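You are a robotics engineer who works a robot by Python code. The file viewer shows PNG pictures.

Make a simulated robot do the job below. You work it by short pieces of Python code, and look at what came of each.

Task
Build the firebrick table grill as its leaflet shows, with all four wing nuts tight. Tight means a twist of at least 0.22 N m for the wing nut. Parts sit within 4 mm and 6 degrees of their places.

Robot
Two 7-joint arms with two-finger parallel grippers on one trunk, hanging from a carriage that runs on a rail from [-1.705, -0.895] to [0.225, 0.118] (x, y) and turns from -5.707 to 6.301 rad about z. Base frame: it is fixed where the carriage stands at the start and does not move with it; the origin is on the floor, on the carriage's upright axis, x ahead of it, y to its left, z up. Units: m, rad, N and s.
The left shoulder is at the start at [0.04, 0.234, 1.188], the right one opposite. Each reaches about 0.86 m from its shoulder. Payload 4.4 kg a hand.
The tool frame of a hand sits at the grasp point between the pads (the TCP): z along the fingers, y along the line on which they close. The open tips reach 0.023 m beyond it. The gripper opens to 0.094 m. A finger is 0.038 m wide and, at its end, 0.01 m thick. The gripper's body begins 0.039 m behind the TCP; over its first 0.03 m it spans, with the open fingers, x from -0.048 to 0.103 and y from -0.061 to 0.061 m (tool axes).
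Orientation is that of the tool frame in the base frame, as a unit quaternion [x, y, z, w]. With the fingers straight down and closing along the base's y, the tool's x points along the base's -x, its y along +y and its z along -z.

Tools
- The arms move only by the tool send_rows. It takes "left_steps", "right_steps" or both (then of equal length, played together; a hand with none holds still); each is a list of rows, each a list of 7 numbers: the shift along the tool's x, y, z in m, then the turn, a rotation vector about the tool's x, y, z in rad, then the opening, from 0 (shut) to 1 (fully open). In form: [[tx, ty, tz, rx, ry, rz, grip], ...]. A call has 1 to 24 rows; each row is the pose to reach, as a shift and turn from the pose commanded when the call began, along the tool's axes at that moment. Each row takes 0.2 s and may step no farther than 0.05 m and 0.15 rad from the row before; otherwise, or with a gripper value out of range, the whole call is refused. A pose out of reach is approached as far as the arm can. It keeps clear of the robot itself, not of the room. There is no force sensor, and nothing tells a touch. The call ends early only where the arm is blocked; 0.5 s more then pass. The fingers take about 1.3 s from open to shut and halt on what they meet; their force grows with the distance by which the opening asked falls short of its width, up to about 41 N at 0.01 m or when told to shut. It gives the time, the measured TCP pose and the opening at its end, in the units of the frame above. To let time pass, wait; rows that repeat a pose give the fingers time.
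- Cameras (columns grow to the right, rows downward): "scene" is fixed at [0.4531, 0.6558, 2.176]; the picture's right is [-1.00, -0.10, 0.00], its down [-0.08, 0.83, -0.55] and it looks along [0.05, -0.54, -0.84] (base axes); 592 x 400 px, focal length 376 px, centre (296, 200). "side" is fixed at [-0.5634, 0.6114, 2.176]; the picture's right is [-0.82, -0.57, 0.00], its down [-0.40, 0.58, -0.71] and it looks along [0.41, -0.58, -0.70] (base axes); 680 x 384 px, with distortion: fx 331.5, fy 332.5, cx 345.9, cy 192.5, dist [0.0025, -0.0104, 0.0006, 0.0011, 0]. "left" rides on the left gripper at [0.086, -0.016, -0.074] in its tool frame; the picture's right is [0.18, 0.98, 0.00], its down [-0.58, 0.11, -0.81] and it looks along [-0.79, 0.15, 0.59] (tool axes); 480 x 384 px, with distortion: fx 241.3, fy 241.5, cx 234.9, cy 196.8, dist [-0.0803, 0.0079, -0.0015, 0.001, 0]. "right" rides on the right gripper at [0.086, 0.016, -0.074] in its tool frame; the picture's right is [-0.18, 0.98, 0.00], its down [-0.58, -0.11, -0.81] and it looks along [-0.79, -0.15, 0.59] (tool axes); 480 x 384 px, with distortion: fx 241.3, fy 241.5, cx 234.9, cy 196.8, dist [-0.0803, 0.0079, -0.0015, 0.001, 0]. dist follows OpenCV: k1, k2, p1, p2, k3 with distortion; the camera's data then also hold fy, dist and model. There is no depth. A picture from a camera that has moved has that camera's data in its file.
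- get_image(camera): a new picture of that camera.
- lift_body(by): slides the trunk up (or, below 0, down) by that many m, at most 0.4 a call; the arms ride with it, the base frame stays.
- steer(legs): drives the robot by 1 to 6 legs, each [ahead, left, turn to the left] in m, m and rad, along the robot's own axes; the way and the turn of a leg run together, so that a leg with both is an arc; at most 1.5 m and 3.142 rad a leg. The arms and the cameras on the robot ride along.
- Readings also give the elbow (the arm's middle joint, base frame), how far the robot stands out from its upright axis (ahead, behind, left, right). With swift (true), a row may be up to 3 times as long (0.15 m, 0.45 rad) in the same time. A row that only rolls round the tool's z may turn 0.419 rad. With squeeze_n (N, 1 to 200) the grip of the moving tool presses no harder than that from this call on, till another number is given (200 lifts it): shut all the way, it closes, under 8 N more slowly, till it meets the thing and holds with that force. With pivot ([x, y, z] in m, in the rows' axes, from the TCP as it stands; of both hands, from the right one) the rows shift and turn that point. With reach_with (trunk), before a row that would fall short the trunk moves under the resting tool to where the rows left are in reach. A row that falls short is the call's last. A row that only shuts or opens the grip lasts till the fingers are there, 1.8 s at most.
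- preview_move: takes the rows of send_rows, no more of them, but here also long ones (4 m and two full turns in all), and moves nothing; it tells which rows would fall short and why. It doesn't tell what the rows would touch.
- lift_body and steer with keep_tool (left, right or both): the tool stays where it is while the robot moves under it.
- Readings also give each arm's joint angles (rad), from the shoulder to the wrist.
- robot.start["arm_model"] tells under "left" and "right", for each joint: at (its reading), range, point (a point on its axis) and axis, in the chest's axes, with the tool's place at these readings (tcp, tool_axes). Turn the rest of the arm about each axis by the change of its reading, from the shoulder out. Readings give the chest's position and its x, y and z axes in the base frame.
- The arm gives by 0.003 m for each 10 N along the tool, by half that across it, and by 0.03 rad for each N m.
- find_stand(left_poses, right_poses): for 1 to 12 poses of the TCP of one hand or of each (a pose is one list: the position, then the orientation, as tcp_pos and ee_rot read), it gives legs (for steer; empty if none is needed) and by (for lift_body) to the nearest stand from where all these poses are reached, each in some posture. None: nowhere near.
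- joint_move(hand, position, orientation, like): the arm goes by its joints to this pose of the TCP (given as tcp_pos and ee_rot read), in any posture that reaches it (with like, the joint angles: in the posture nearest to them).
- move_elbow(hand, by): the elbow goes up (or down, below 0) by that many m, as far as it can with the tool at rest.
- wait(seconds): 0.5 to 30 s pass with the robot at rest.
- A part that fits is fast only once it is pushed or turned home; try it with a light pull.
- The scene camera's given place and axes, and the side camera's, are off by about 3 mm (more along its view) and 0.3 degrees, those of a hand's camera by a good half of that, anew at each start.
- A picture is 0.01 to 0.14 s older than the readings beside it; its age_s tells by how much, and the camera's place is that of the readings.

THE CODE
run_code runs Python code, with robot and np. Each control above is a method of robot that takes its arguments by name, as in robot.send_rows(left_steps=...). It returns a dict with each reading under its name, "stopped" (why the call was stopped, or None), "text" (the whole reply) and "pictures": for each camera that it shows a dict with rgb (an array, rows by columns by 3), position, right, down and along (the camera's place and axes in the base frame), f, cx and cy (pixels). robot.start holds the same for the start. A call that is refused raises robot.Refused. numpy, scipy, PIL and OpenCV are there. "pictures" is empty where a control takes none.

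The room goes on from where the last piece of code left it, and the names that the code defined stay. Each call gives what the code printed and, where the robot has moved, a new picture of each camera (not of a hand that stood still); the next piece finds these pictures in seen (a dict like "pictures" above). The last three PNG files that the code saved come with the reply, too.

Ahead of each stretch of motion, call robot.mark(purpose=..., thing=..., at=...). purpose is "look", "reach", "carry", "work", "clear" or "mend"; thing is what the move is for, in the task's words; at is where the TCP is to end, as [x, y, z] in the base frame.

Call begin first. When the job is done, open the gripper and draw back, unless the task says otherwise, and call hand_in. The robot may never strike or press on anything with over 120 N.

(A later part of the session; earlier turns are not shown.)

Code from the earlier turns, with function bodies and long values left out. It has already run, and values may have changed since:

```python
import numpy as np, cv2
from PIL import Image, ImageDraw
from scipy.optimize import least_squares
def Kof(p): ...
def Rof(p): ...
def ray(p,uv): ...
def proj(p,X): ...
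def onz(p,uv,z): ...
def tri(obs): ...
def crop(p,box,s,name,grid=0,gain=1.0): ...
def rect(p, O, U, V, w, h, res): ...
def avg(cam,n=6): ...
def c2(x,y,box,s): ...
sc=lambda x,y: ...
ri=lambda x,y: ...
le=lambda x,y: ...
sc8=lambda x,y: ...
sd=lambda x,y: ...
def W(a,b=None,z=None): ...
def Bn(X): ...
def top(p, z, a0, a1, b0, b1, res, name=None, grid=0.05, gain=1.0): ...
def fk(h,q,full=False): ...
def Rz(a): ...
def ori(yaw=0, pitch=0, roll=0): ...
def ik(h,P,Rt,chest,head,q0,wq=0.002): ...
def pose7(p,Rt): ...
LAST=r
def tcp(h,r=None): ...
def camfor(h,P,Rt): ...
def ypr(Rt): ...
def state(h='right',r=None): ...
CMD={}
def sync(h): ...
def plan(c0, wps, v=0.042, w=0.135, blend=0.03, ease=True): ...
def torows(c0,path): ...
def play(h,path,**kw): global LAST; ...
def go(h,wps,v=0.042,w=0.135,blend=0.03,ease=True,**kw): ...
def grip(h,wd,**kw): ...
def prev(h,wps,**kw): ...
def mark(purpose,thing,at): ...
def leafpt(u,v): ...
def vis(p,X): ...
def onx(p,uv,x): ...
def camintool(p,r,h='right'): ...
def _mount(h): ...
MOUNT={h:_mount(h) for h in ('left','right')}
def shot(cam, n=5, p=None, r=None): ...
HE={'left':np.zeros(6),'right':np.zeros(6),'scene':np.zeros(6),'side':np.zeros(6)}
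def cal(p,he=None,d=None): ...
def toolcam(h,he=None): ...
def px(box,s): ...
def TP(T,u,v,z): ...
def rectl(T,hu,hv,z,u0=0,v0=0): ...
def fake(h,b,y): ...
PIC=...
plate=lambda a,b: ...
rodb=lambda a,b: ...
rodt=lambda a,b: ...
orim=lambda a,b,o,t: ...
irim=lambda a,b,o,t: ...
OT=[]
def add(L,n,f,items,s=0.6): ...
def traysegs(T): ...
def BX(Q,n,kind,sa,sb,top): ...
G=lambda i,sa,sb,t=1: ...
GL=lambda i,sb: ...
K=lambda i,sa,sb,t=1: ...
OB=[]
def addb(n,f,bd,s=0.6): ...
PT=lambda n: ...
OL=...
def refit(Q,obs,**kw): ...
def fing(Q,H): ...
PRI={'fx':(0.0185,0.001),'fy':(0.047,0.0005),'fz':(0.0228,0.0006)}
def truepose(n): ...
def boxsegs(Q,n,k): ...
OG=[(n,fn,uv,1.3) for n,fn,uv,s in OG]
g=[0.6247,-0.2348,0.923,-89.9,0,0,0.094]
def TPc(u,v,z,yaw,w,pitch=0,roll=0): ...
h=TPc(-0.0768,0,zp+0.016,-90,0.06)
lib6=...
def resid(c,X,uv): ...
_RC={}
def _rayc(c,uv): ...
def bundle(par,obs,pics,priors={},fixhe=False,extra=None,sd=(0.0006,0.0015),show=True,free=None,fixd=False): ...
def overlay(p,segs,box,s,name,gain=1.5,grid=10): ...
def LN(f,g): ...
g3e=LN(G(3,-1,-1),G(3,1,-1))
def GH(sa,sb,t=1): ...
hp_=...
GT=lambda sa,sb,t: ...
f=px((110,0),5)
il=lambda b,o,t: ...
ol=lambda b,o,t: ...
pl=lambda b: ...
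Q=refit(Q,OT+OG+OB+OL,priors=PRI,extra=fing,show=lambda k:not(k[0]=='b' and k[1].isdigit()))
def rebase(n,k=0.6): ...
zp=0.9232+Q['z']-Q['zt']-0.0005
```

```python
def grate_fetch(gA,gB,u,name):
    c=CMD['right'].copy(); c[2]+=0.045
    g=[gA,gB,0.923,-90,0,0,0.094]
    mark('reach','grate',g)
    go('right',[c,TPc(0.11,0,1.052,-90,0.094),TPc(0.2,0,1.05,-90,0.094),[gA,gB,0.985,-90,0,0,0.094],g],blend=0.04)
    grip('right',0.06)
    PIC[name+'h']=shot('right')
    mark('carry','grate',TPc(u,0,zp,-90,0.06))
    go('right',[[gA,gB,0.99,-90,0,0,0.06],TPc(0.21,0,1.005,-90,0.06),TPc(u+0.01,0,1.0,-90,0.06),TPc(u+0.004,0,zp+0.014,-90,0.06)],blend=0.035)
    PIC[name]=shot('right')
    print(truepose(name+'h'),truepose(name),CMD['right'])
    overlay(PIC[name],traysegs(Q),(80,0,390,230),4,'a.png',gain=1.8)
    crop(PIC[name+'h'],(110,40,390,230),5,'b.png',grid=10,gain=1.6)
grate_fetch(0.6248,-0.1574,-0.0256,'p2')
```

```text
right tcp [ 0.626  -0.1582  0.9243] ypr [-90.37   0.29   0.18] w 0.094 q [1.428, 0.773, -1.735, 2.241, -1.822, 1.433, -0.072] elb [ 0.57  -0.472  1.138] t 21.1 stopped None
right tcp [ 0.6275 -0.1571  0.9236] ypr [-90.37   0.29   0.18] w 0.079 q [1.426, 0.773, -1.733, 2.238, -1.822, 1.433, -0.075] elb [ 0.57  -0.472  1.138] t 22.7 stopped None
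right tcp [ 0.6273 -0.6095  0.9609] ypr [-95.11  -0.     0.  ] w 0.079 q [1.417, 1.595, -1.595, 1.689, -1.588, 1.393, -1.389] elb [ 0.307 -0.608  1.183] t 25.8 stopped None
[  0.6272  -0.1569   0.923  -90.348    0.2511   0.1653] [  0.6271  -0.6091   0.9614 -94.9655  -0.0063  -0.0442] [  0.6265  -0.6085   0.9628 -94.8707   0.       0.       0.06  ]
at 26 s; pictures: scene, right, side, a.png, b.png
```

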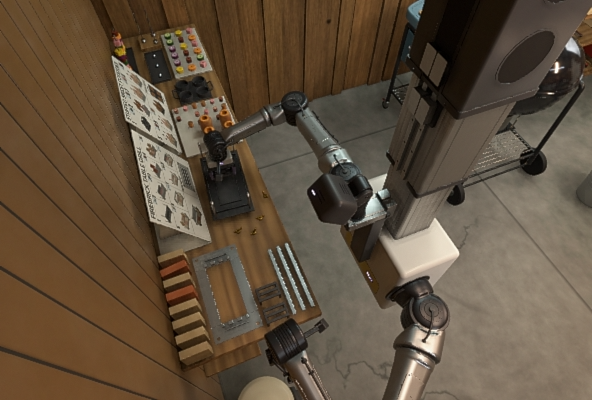

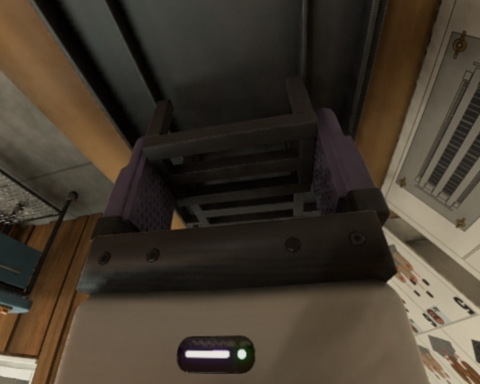

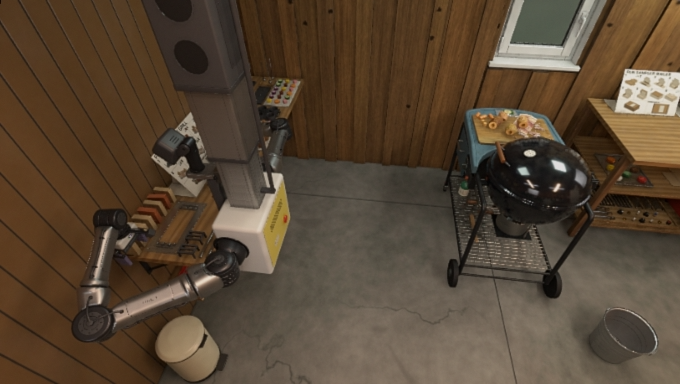

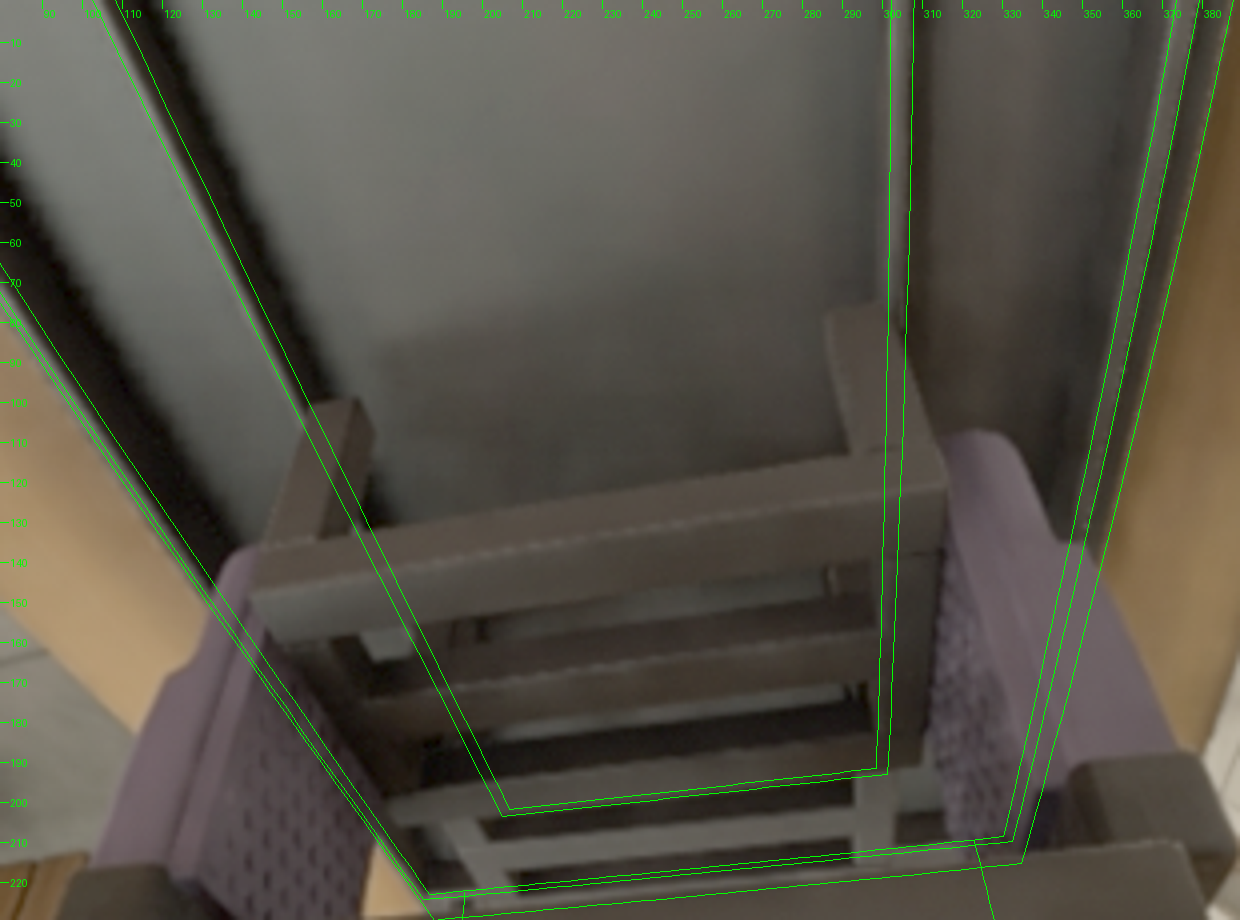

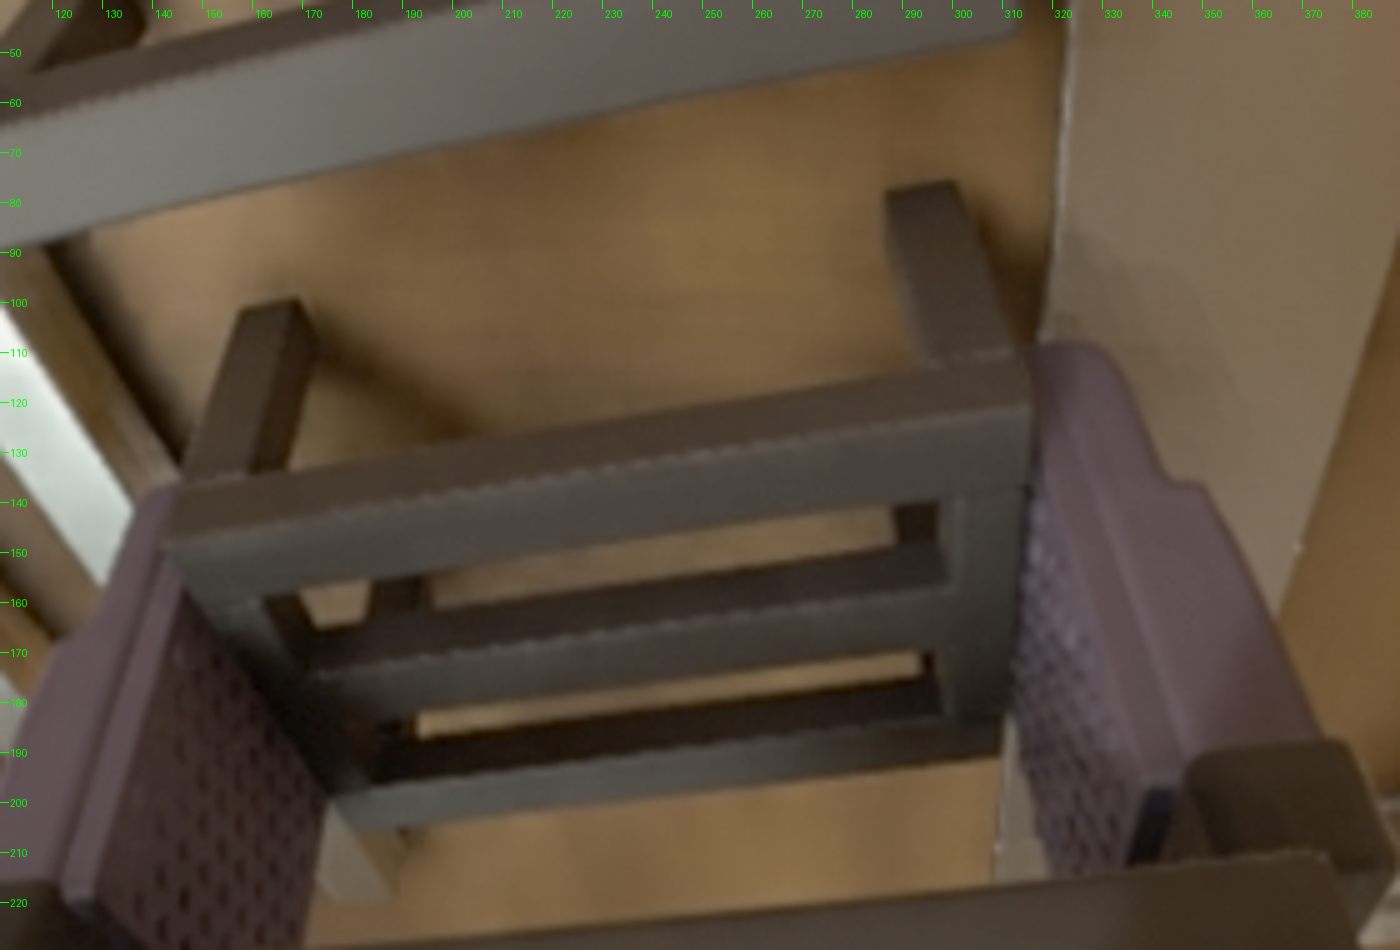

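```python
CMD['right'][:3]+=[0.0011,-0.0003,-0.0004]
def grate_set(u,name):
    go('right',TPc(u,0,zp,-90,0.06),v=0.012)
    mark('clear','grate',TPc(u,0,0.995,-90,0.094))
    grip('right',0.094)
    PIC[name+'o']=shot('right')
    crop(PIC[name+'o'],(110,40,390,230),4,'c.png',grid=10,gain=1.8)
grate_set(-0.0256,'p2')
grate_fetch(0.6243,-0.0792,0.0256,'p3')
```

```text
right tcp [ 0.6267 -0.6133  0.9503] ypr [-95.11  -0.06   0.1 ] w 0.079 q [1.395, 1.592, -1.609, 1.679, -1.592, 1.356, -1.396] elb [ 0.305 -0.611  1.182] t 26.7 stopped None
right tcp [ 0.6256 -0.6127  0.9474] ypr [-95.11  -0.06   0.1 ] w 0.0939 q [1.393, 1.592, -1.611, 1.679, -1.592, 1.353, -1.396] elb [ 0.305 -0.611  1.182] t 27.4 stopped None
right tcp [ 0.6247 -0.0777  0.9251] ypr [-89.96  -0.06   0.1 ] w 0.0939 q [1.417, 0.543, -1.723, 2.161, -1.815, 1.456, 0.07] elb [ 0.616 -0.401  1.132] t 31.3 stopped None
right tcp [ 0.6244 -0.078   0.9252] ypr [-89.96  -0.06   0.1 ] w 0.0788 q [1.417, 0.543, -1.723, 2.162, -1.813, 1.456, 0.07] elb [ 0.616 -0.402  1.134] t 32.2 stopped None
right tcp [ 0.6331 -0.558   0.9668] ypr [-95.01  -0.32   0.06] w 0.0788 q [1.428, 1.576, -1.592, 1.831, -1.609, 1.408, -1.225] elb [ 0.314 -0.61   1.18 ] t 35.7 stopped None
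[  0.6243  -0.0773   0.9249 -89.9704  -0.0211   0.1681] [  0.6328  -0.5573   0.9666 -94.9779  -0.266    0.0885] [  0.6308  -0.5575   0.9628 -94.8707   0.       0.       0.06  ]
at 36 s; pictures: scene, right, side, c.png, a.png, b.png
```

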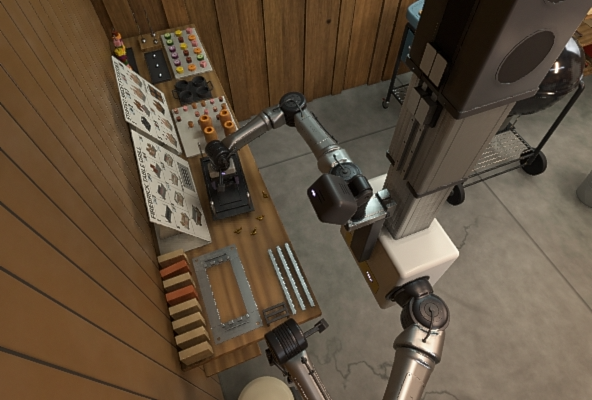

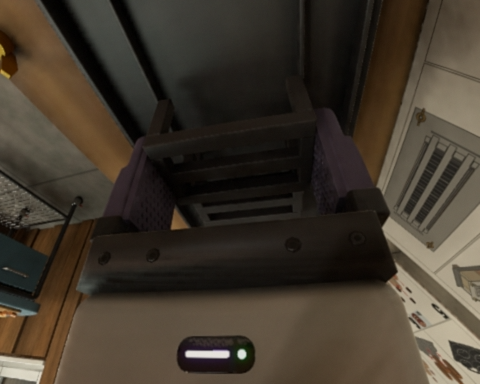

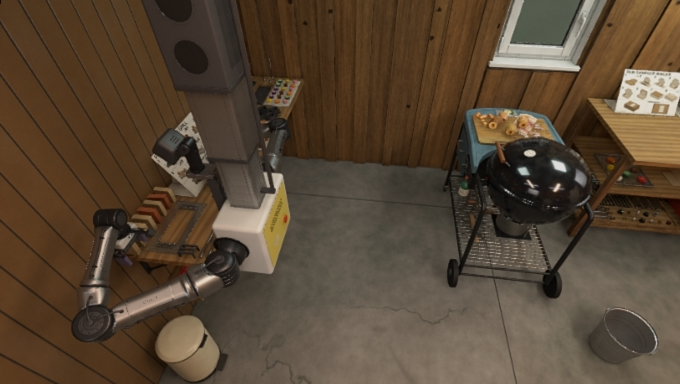

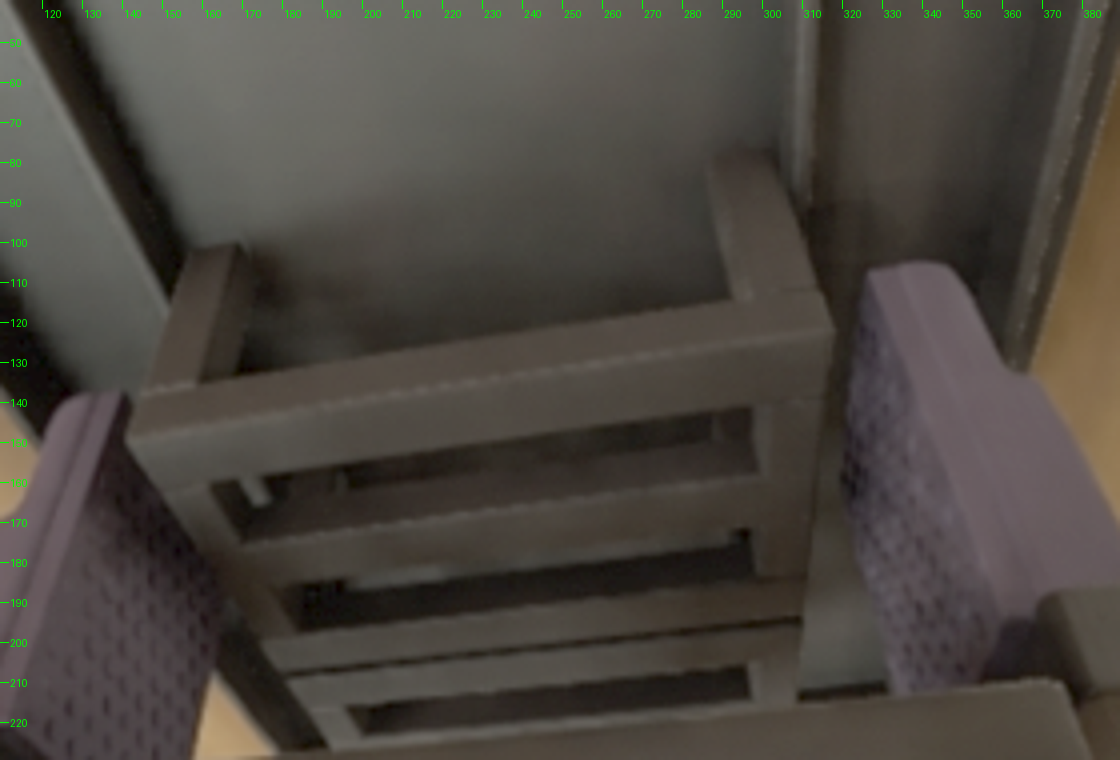

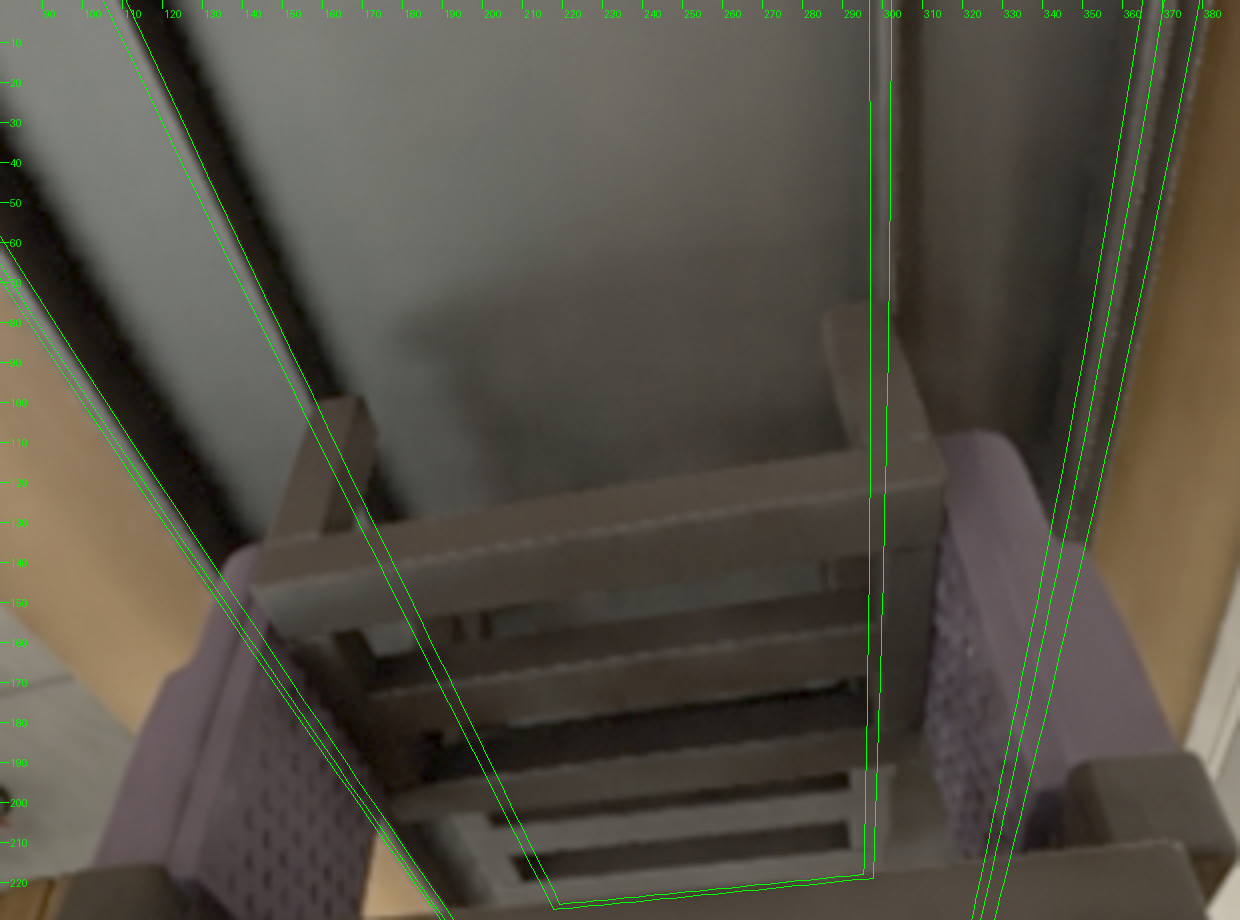

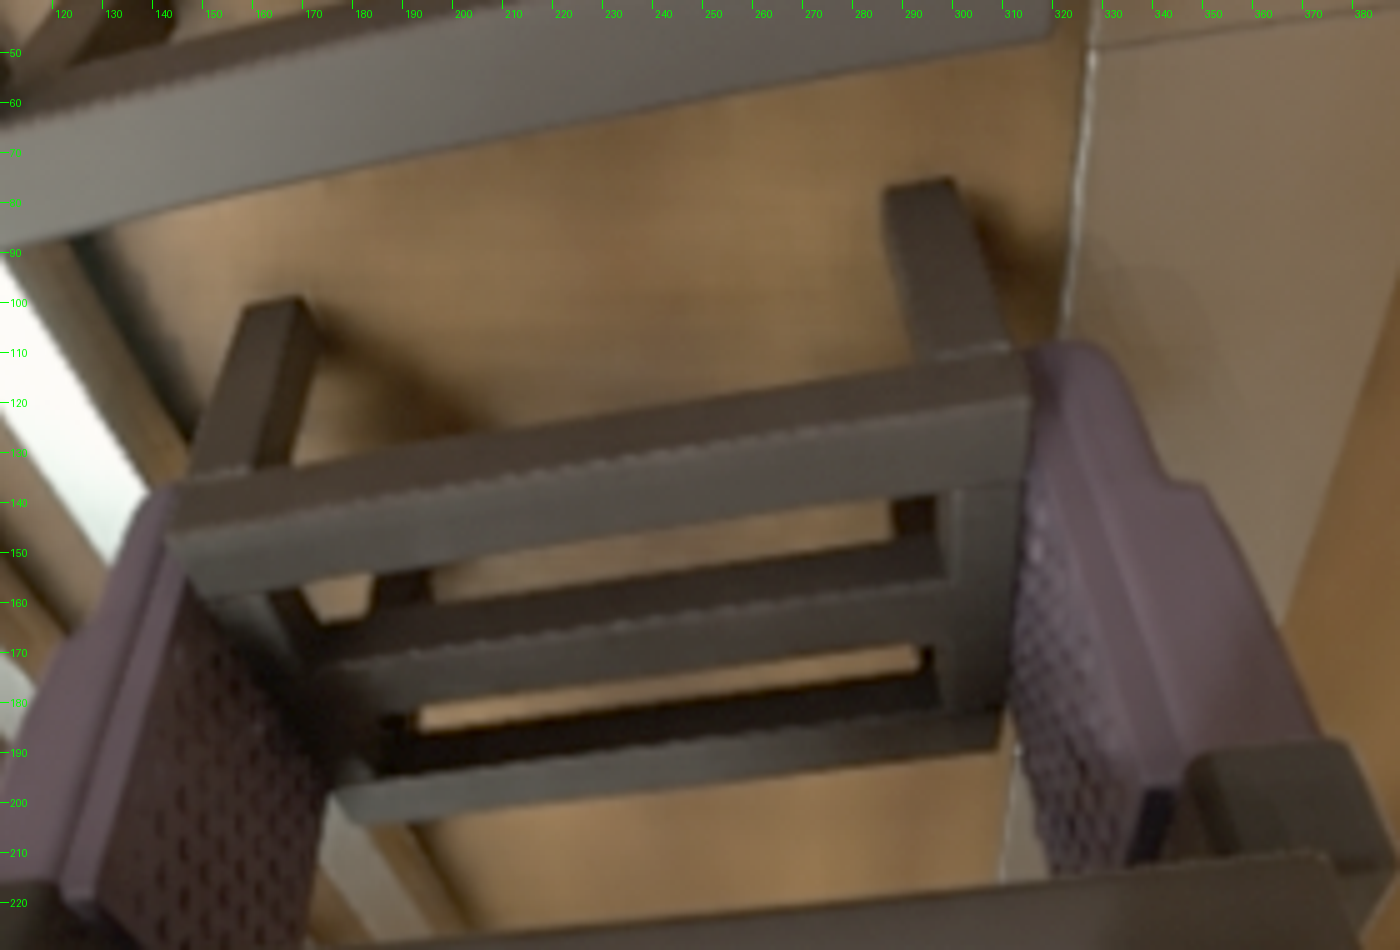

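```python
print(LAST['text'])
for n in ['g4','g4h','p1','p1d','p1o','p2h','p2','p2o','p3h','p3']:
    print(n,np.round((truepose(n)-PIC[n]['cmd'][:6])*[1000,1000,1000,1,1,1],2))
P,Rt=fk('right',np.array(LAST['right_joint angles'])); Rc=np.array(LAST['chest axes']).T
print(Bn(np.array(LAST['chest position'])+Rc@P),ypr(Rc@Rt))
print(open('now.json').read()[:1500])
```

```text
clock: 35.7
left_tcp_pos: [0.4894, 0.4708, 1.1749]
left_ee_rot: [-0.24, 0.971, -0.001, 0.0]
left_width: 0.094
left_joint angles: [1.62, 0.787, -1.148, 2.117, 1.852, -1.937, 1.391]
left_elbow: [0.2813, 0.6893, 1.2111]
right_tcp_pos: [0.8199, -0.1999, 0.9668]
right_ee_rot: [0.554, 0.832, 0.002, -0.002]
right_width: 0.0788
right_joint angles: [1.428, 1.576, -1.592, 1.831, -1.609, 1.408, -1.225]
right_elbow: [0.5612, -0.3945, 1.18]
right joints allow a turn about the tool's z of: [4.189, -1.745]
trunk travel left (down, up): [-0.324, 0.446]
robot x, y, heading: [0.2153, 0.1113, 0.481]
stands out: [0.455, 0.094, 0.556, 0.67]
chest position: [0.2175, 0.1133, 1.1858]
chest axes: [[0.8864, 0.4629, -0.0001], [-0.4629, 0.8864, 0.0], [0.0001, 0.0, 1.0]]
g4 [ 1.2  -0.58  0.59 -0.14  0.06  0.07]
g4h [ 1.41 -0.02  0.46 -0.01  0.21  0.16]
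p1 [-0.28 -0.3   0.04  0.2   0.17 -0.04]
p1d [ 1.15 -1.23  0.1  -0.32  0.07  0.08]
p1o [ 0.29 -0.79 -0.44 -0.31  0.08  0.05]
p2h [ 2.37  0.51  0.02 -0.35  0.25  0.17]
p2 [ 0.62 -0.58 -1.44 -0.09 -0.01 -0.04]
p2o [-0.46  0.64 -0.88 -0.18 -0.03  0.12]
p3h [-0.02  1.91  1.91  0.03 -0.02  0.17]
p3 [ 1.99  0.16  3.75 -0.11 -0.27  0.09]
[ 0.6319 -0.5579  0.9663] [-95.1642  -0.2768   0.1462]
{"scene": "pics/155_scene", "right": "pics/155_right", "left": "pics/155_left", "side": "pics/155_side"}
at 36 s; pictures: none, as the robot has not moved
```

```python
CMD['right'][:3]+=[0.0011,0.0003,0.003]
go('right',TPc(0.0256,0,zp+0.0015,-90,0.06),v=0.012)
PIC['p3d']=shot('right'); print(np.round((truepose('p3d')-CMD['right'][:6])*[1000,1000,1000,1,1,1],2))
overlay(PIC['p3d'],traysegs(Q),(80,0,390,230),4,'a.png',gain=1.8)
```

```text
right tcp [ 0.631  -0.5631  0.9513] ypr [-95.01  -0.22   0.13] w 0.0788 q [1.4, 1.574, -1.609, 1.813, -1.62, 1.363, -1.239] elb [ 0.312 -0.609  1.18 ] t 36.6 stopped None
[ 0.55 -0.9   0.65 -0.17 -0.18  0.17]
at 37 s; pictures: scene, right, side, a.png
```

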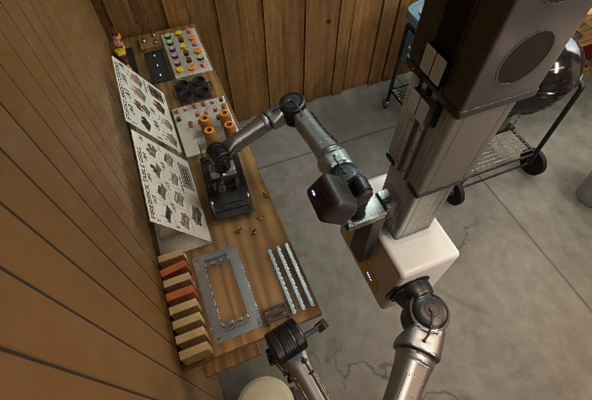

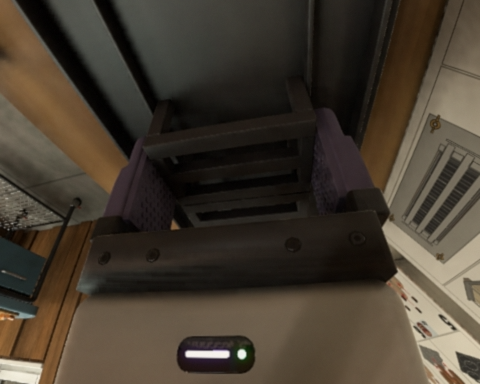

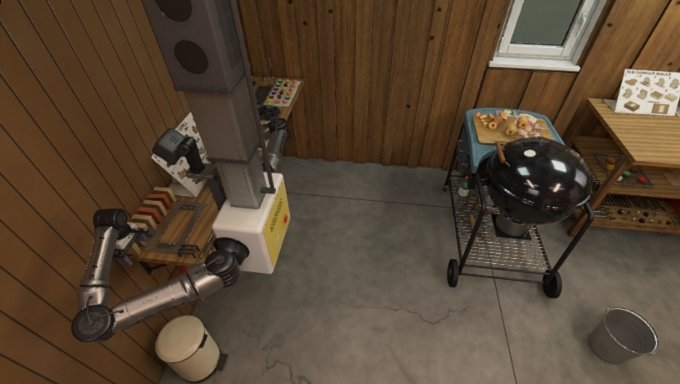

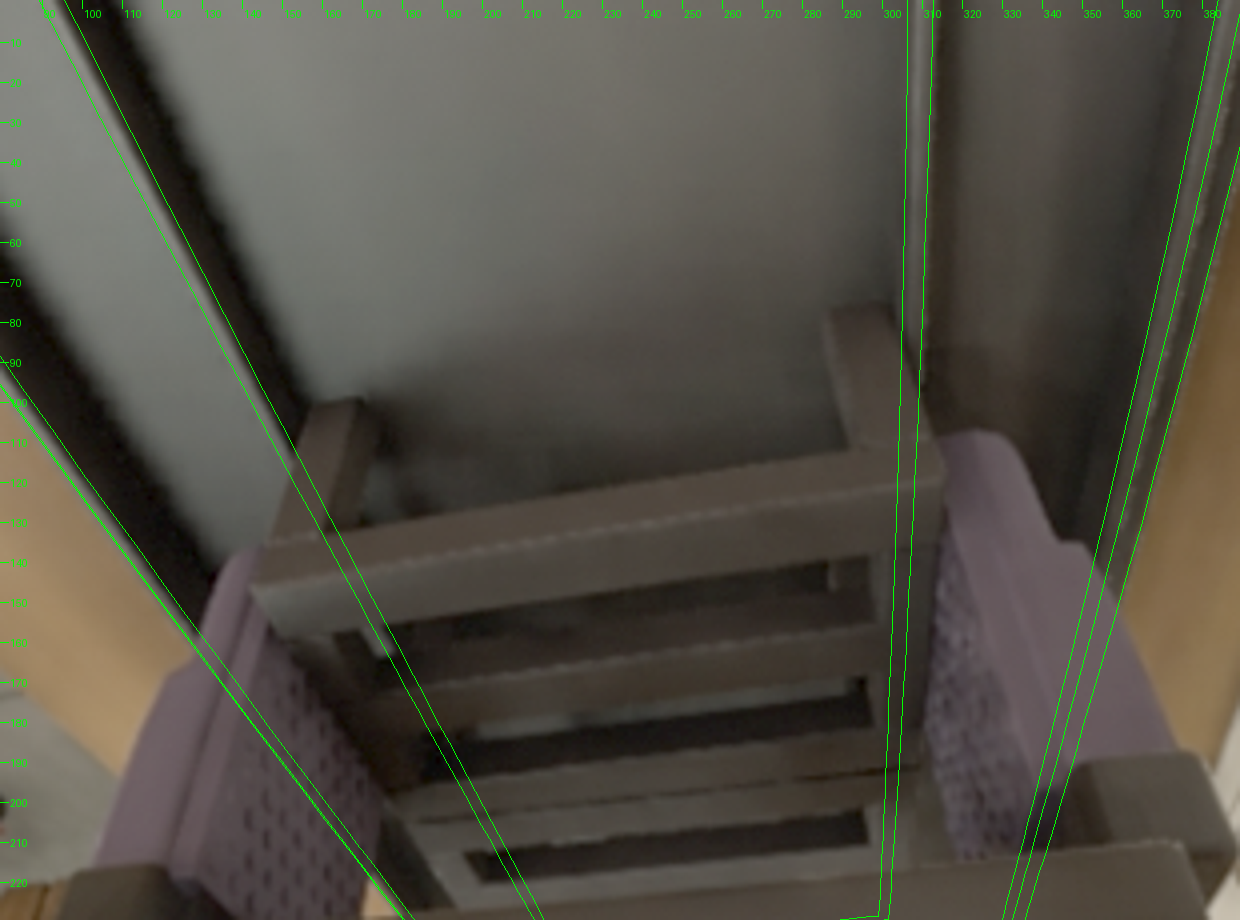

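```python
def fuse(h='right',k=0.6):
    P,Rt=tcp(h); t=np.r_[Bn(P),ypr(Rt)]; d=t-CMD[h][:6]; d[3]=(d[3]+180)%360-180; CMD[h][:6]+=k*d
rebase('p3d')
mark('clear','grate',TPc(0.0256,0,0.995,-90,0.094))
grip('right',0.094)
PIC['p3o']=shot('right'); crop(PIC['p3o'],(110,40,390,230),4,'c.png',grid=10,gain=1.8)
grate_fetch(0.6245,-0.0006,0.0768,'p4')
print(rebase('p4',0))
```

```text
right tcp [ 0.6297 -0.5616  0.949 ] ypr [-95.01  -0.22   0.13] w 0.0938 q [1.396, 1.576, -1.611, 1.815, -1.621, 1.358, -1.237] elb [ 0.31  -0.608  1.18 ] t 37.6 stopped None
right tcp [ 0.6223 -0.0018  0.9204] ypr [-90.05   0.31  -0.08] w 0.0938 q [1.415, 0.318, -1.726, 2.032, -1.794, 1.461, 0.169] elb [ 0.645 -0.324  1.128] t 41.6 stopped None
right tcp [ 0.6225 -0.0009  0.9216] ypr [-90.05   0.31  -0.08] w 0.0789 q [1.417, 0.319, -1.724, 2.032, -1.792, 1.463, 0.166] elb [ 0.645 -0.323  1.126] t 42.4 stopped None
right tcp [ 0.6341 -0.508   0.9596] ypr [-94.6   -0.1   -0.06] w 0.0789 q [1.393, 1.534, -1.585, 1.941, -1.644, 1.393, -1.079] elb [ 0.33  -0.606  1.181] t 45.8 stopped None
[  0.6226  -0.0006   0.9222 -90.0975   0.3023  -0.0059] [  0.6339  -0.5072   0.9596 -94.5573  -0.1361  -0.0416] [  0.6351  -0.5065   0.9628 -94.8707   0.       0.       0.06  ]
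[-1.26 -0.71 -3.29  0.31 -0.14 -0.04]
at 46 s; pictures: scene, right, side, c.png, a.png, b.png
```

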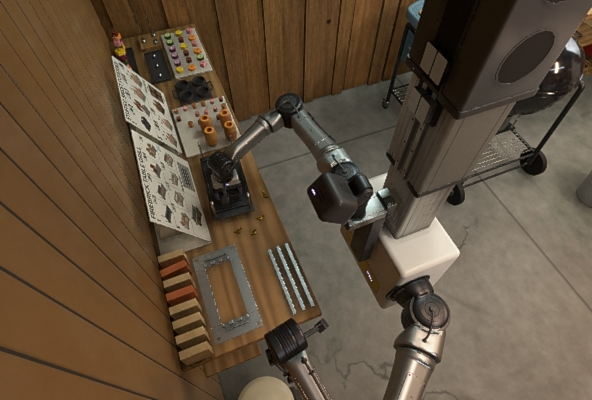

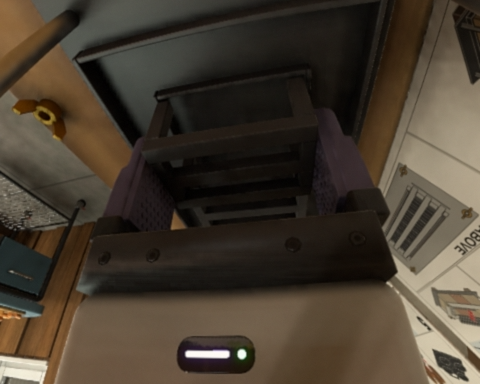

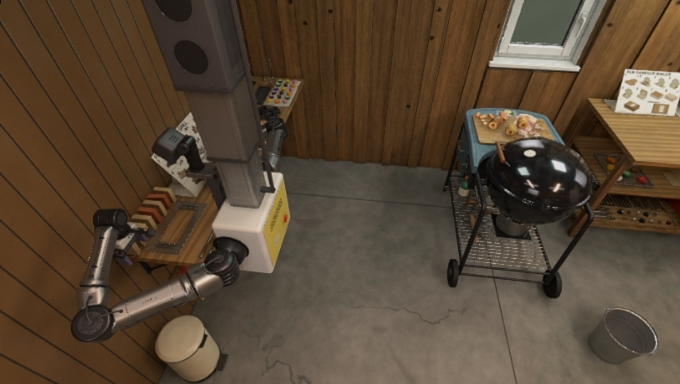

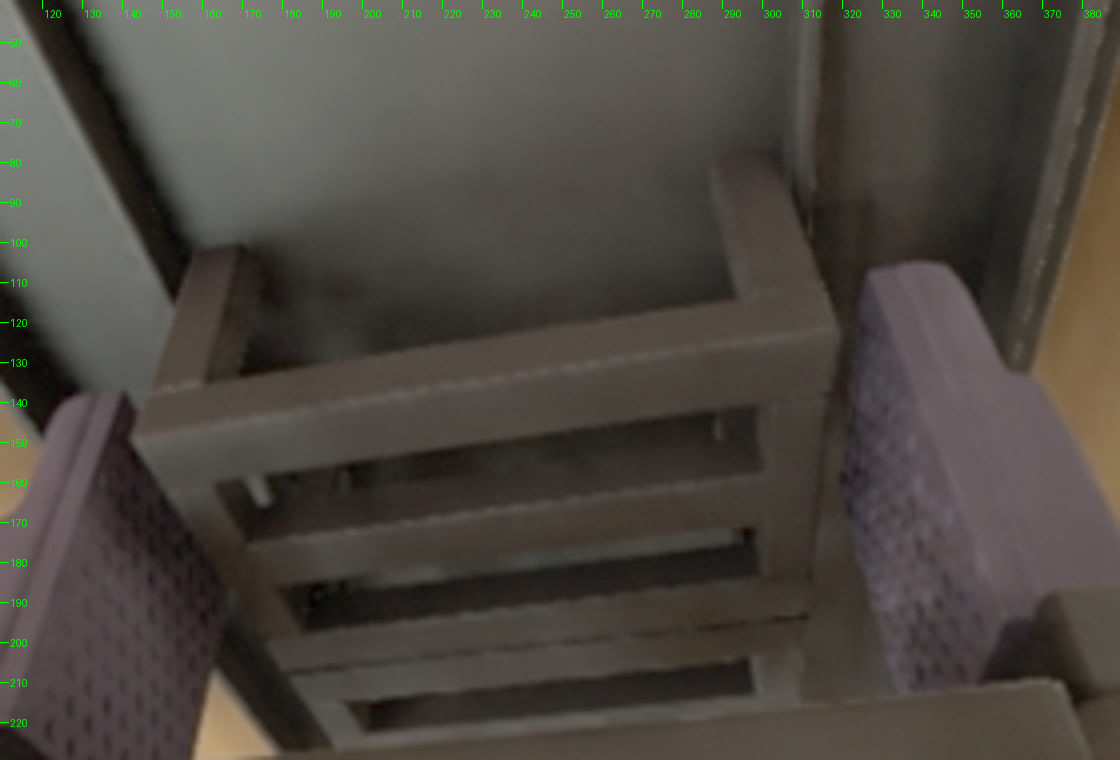

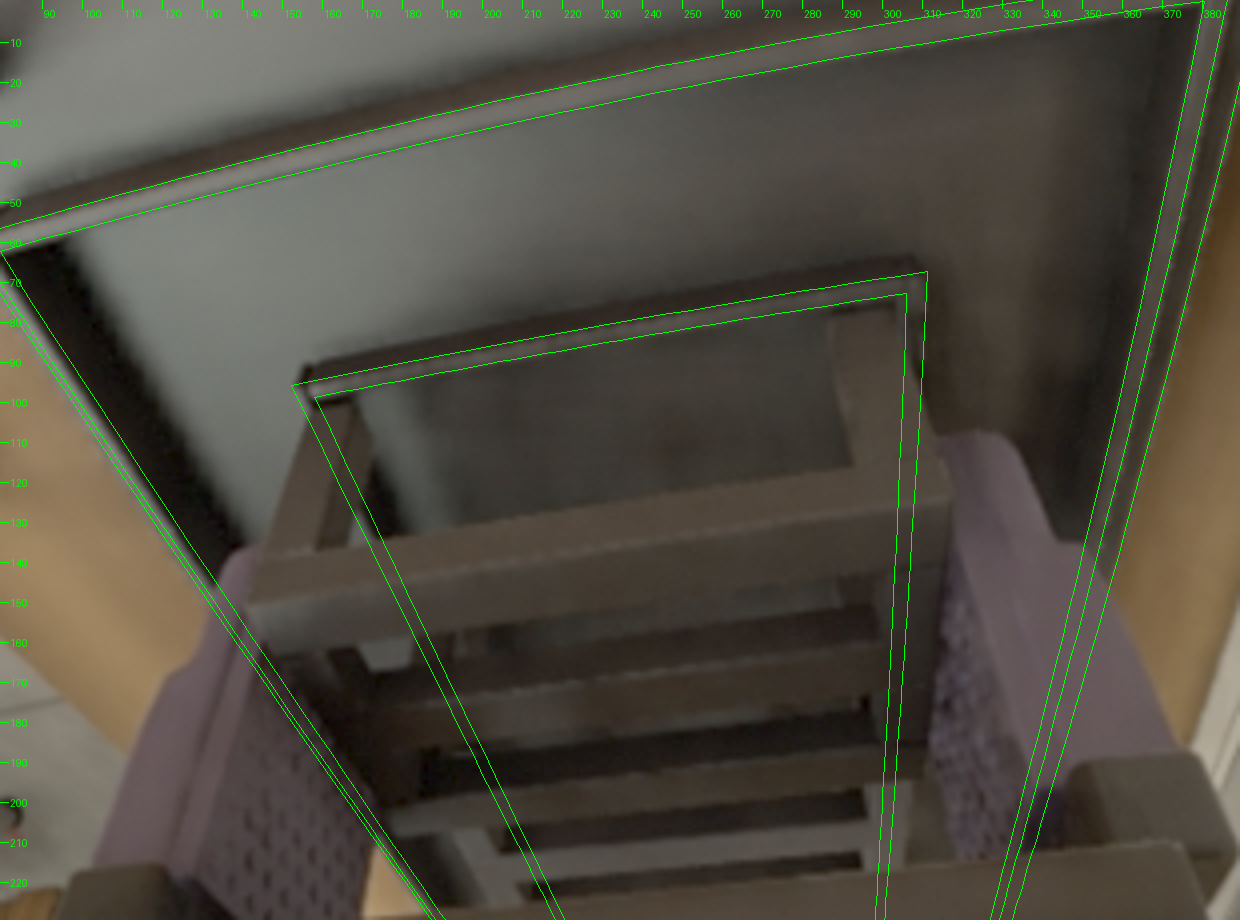

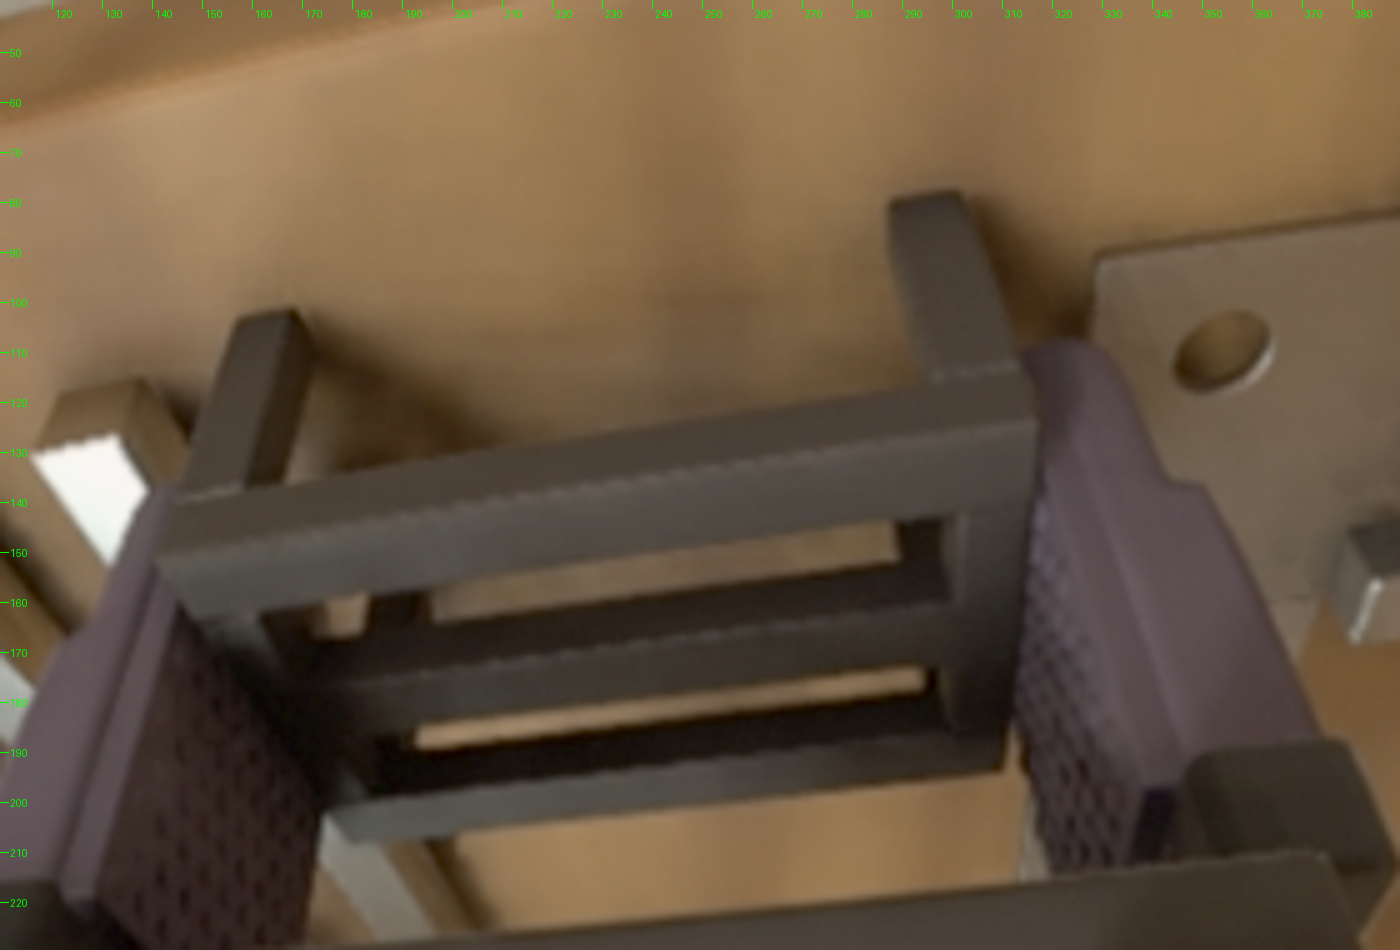

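```python
O=[]; add(O,'toolright',px((110,40),5),[(GT(*k),xy) for k,xy in [((-1,1,1),(157,562)),((1,1,1),(1038,420)),((1,-1,1),(1006,768)),((-1,-1,1),(348,846)),((-1,1,0),(237,318)),((1,1,0),(962,190))]],0.6)
Qh,_,_=bundle(Q,O,PIC,fixhe=True,free=['hx','hz'])
print(rebase('p4',0.9))
zz=Q['z']+Qh['hz']+Q['gh']-0.0003; print(zz)
go('right',TPc(0.0768-Qh['hx']+Q['hx'],0,zz,-90,0.06),v=0.012)
mark('clear','grate',TPc(0.0768,0,0.995,-90,0.094))
grip('right',0.094)
PIC['p4o']=shot('right'); overlay(PIC['p4o'],traysegs(Q),(80,0,390,230),4,'a.png',gain=1.8)
print(rebase('p4o',0.7))
```

```text
hx -0.0002(0.2), hz 0.0048(0.3)
rms px 0.55 worst [('toolright', 0, array([-0.2, -1.2])), ('toolright', 2, array([-0. ,  1.1])), ('toolright', 1, array([0.6, 0.4])), ('toolright', 3, array([ 0.5, -0.2]))]
[-1.26 -0.71 -3.29  0.31 -0.14 -0.04]
0.9471077338406622
right tcp [ 0.6353 -0.5104  0.9543] ypr [-95.02  -1.24  -0.83] w 0.0789 q [1.379, 1.527, -1.588, 1.916, -1.623, 1.381, -1.091] elb [ 0.33  -0.608  1.182] t 46.7 stopped None
right tcp [ 0.6351 -0.5116  0.9465] ypr [-95.11   0.13   0.22] w 0.0938 q [1.37, 1.531, -1.597, 1.93, -1.662, 1.361, -1.073] elb [ 0.33  -0.611  1.18 ] t 47.4 stopped None
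[ 0.49 -0.65  0.3  -0.22  0.18  0.2 ]
at 47 s; pictures: scene, right, side, a.png
```

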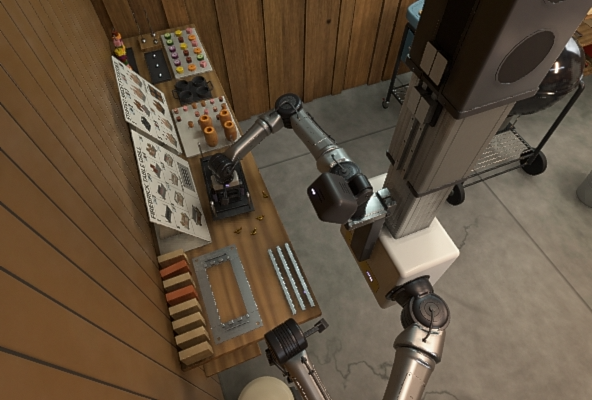

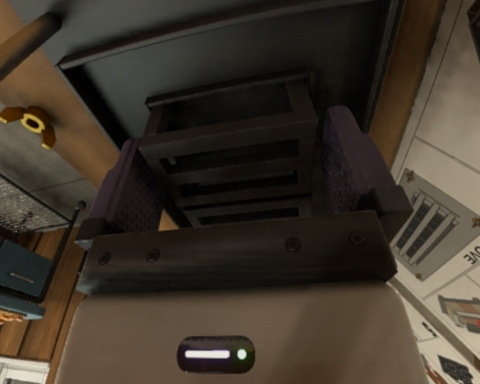

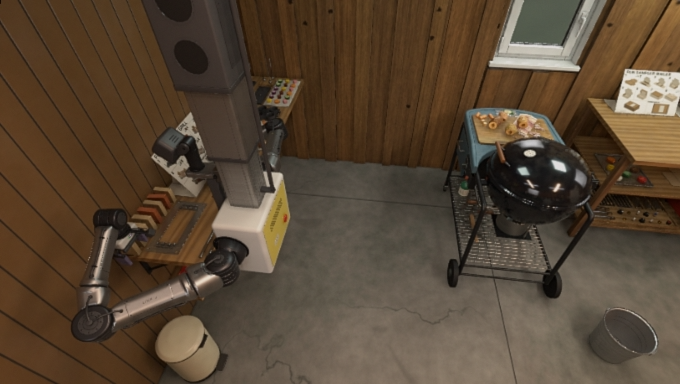

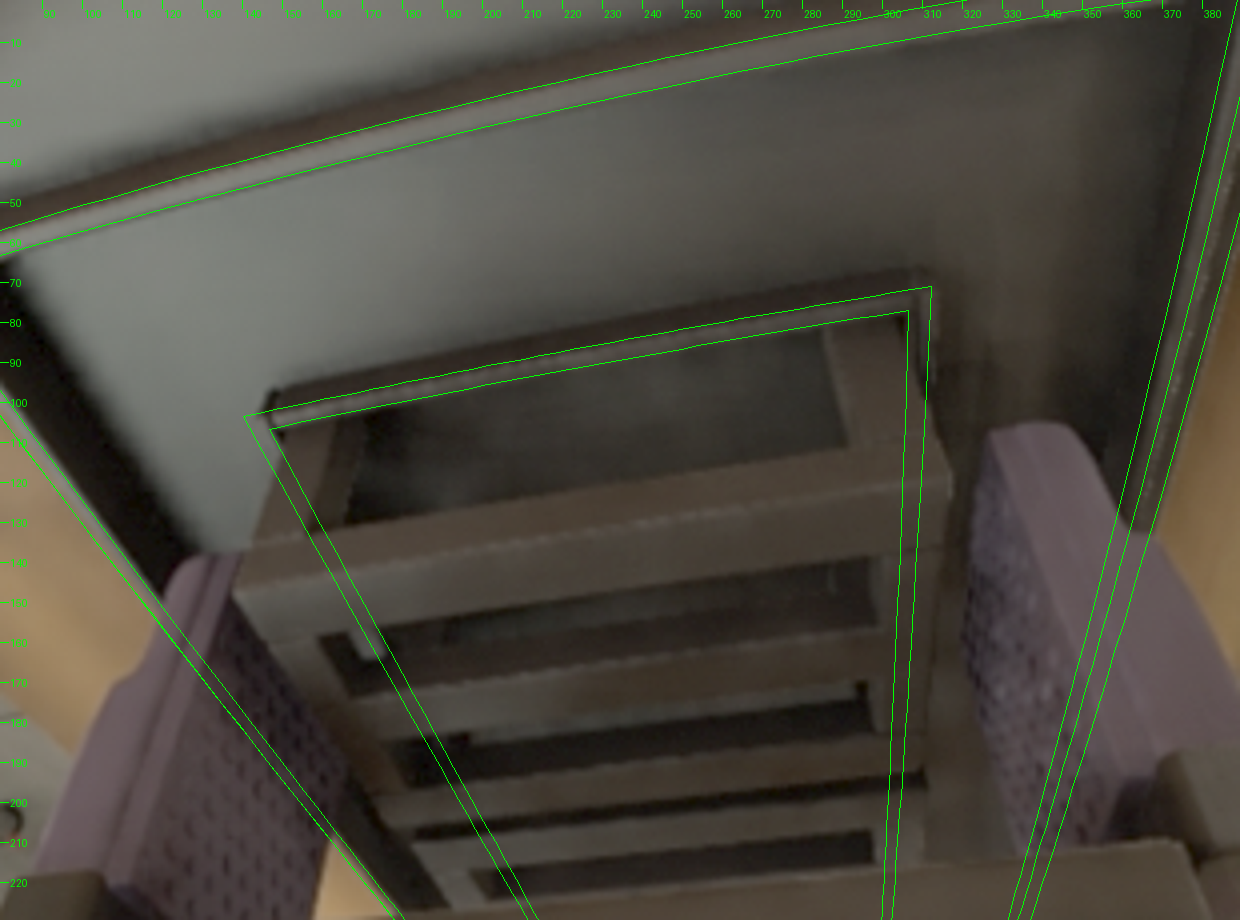

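```python
crop(PIC['p4o'],(125,55,335,235),6,'a.png',grid=10,gain=2.2)
PIC['s4']=shot('scene'); crop(PIC['s4'],(195,140,265,225),12,'b.png',grid=10,gain=2.0)
```

```text
at 47 s; pictures: a.png, b.png
```

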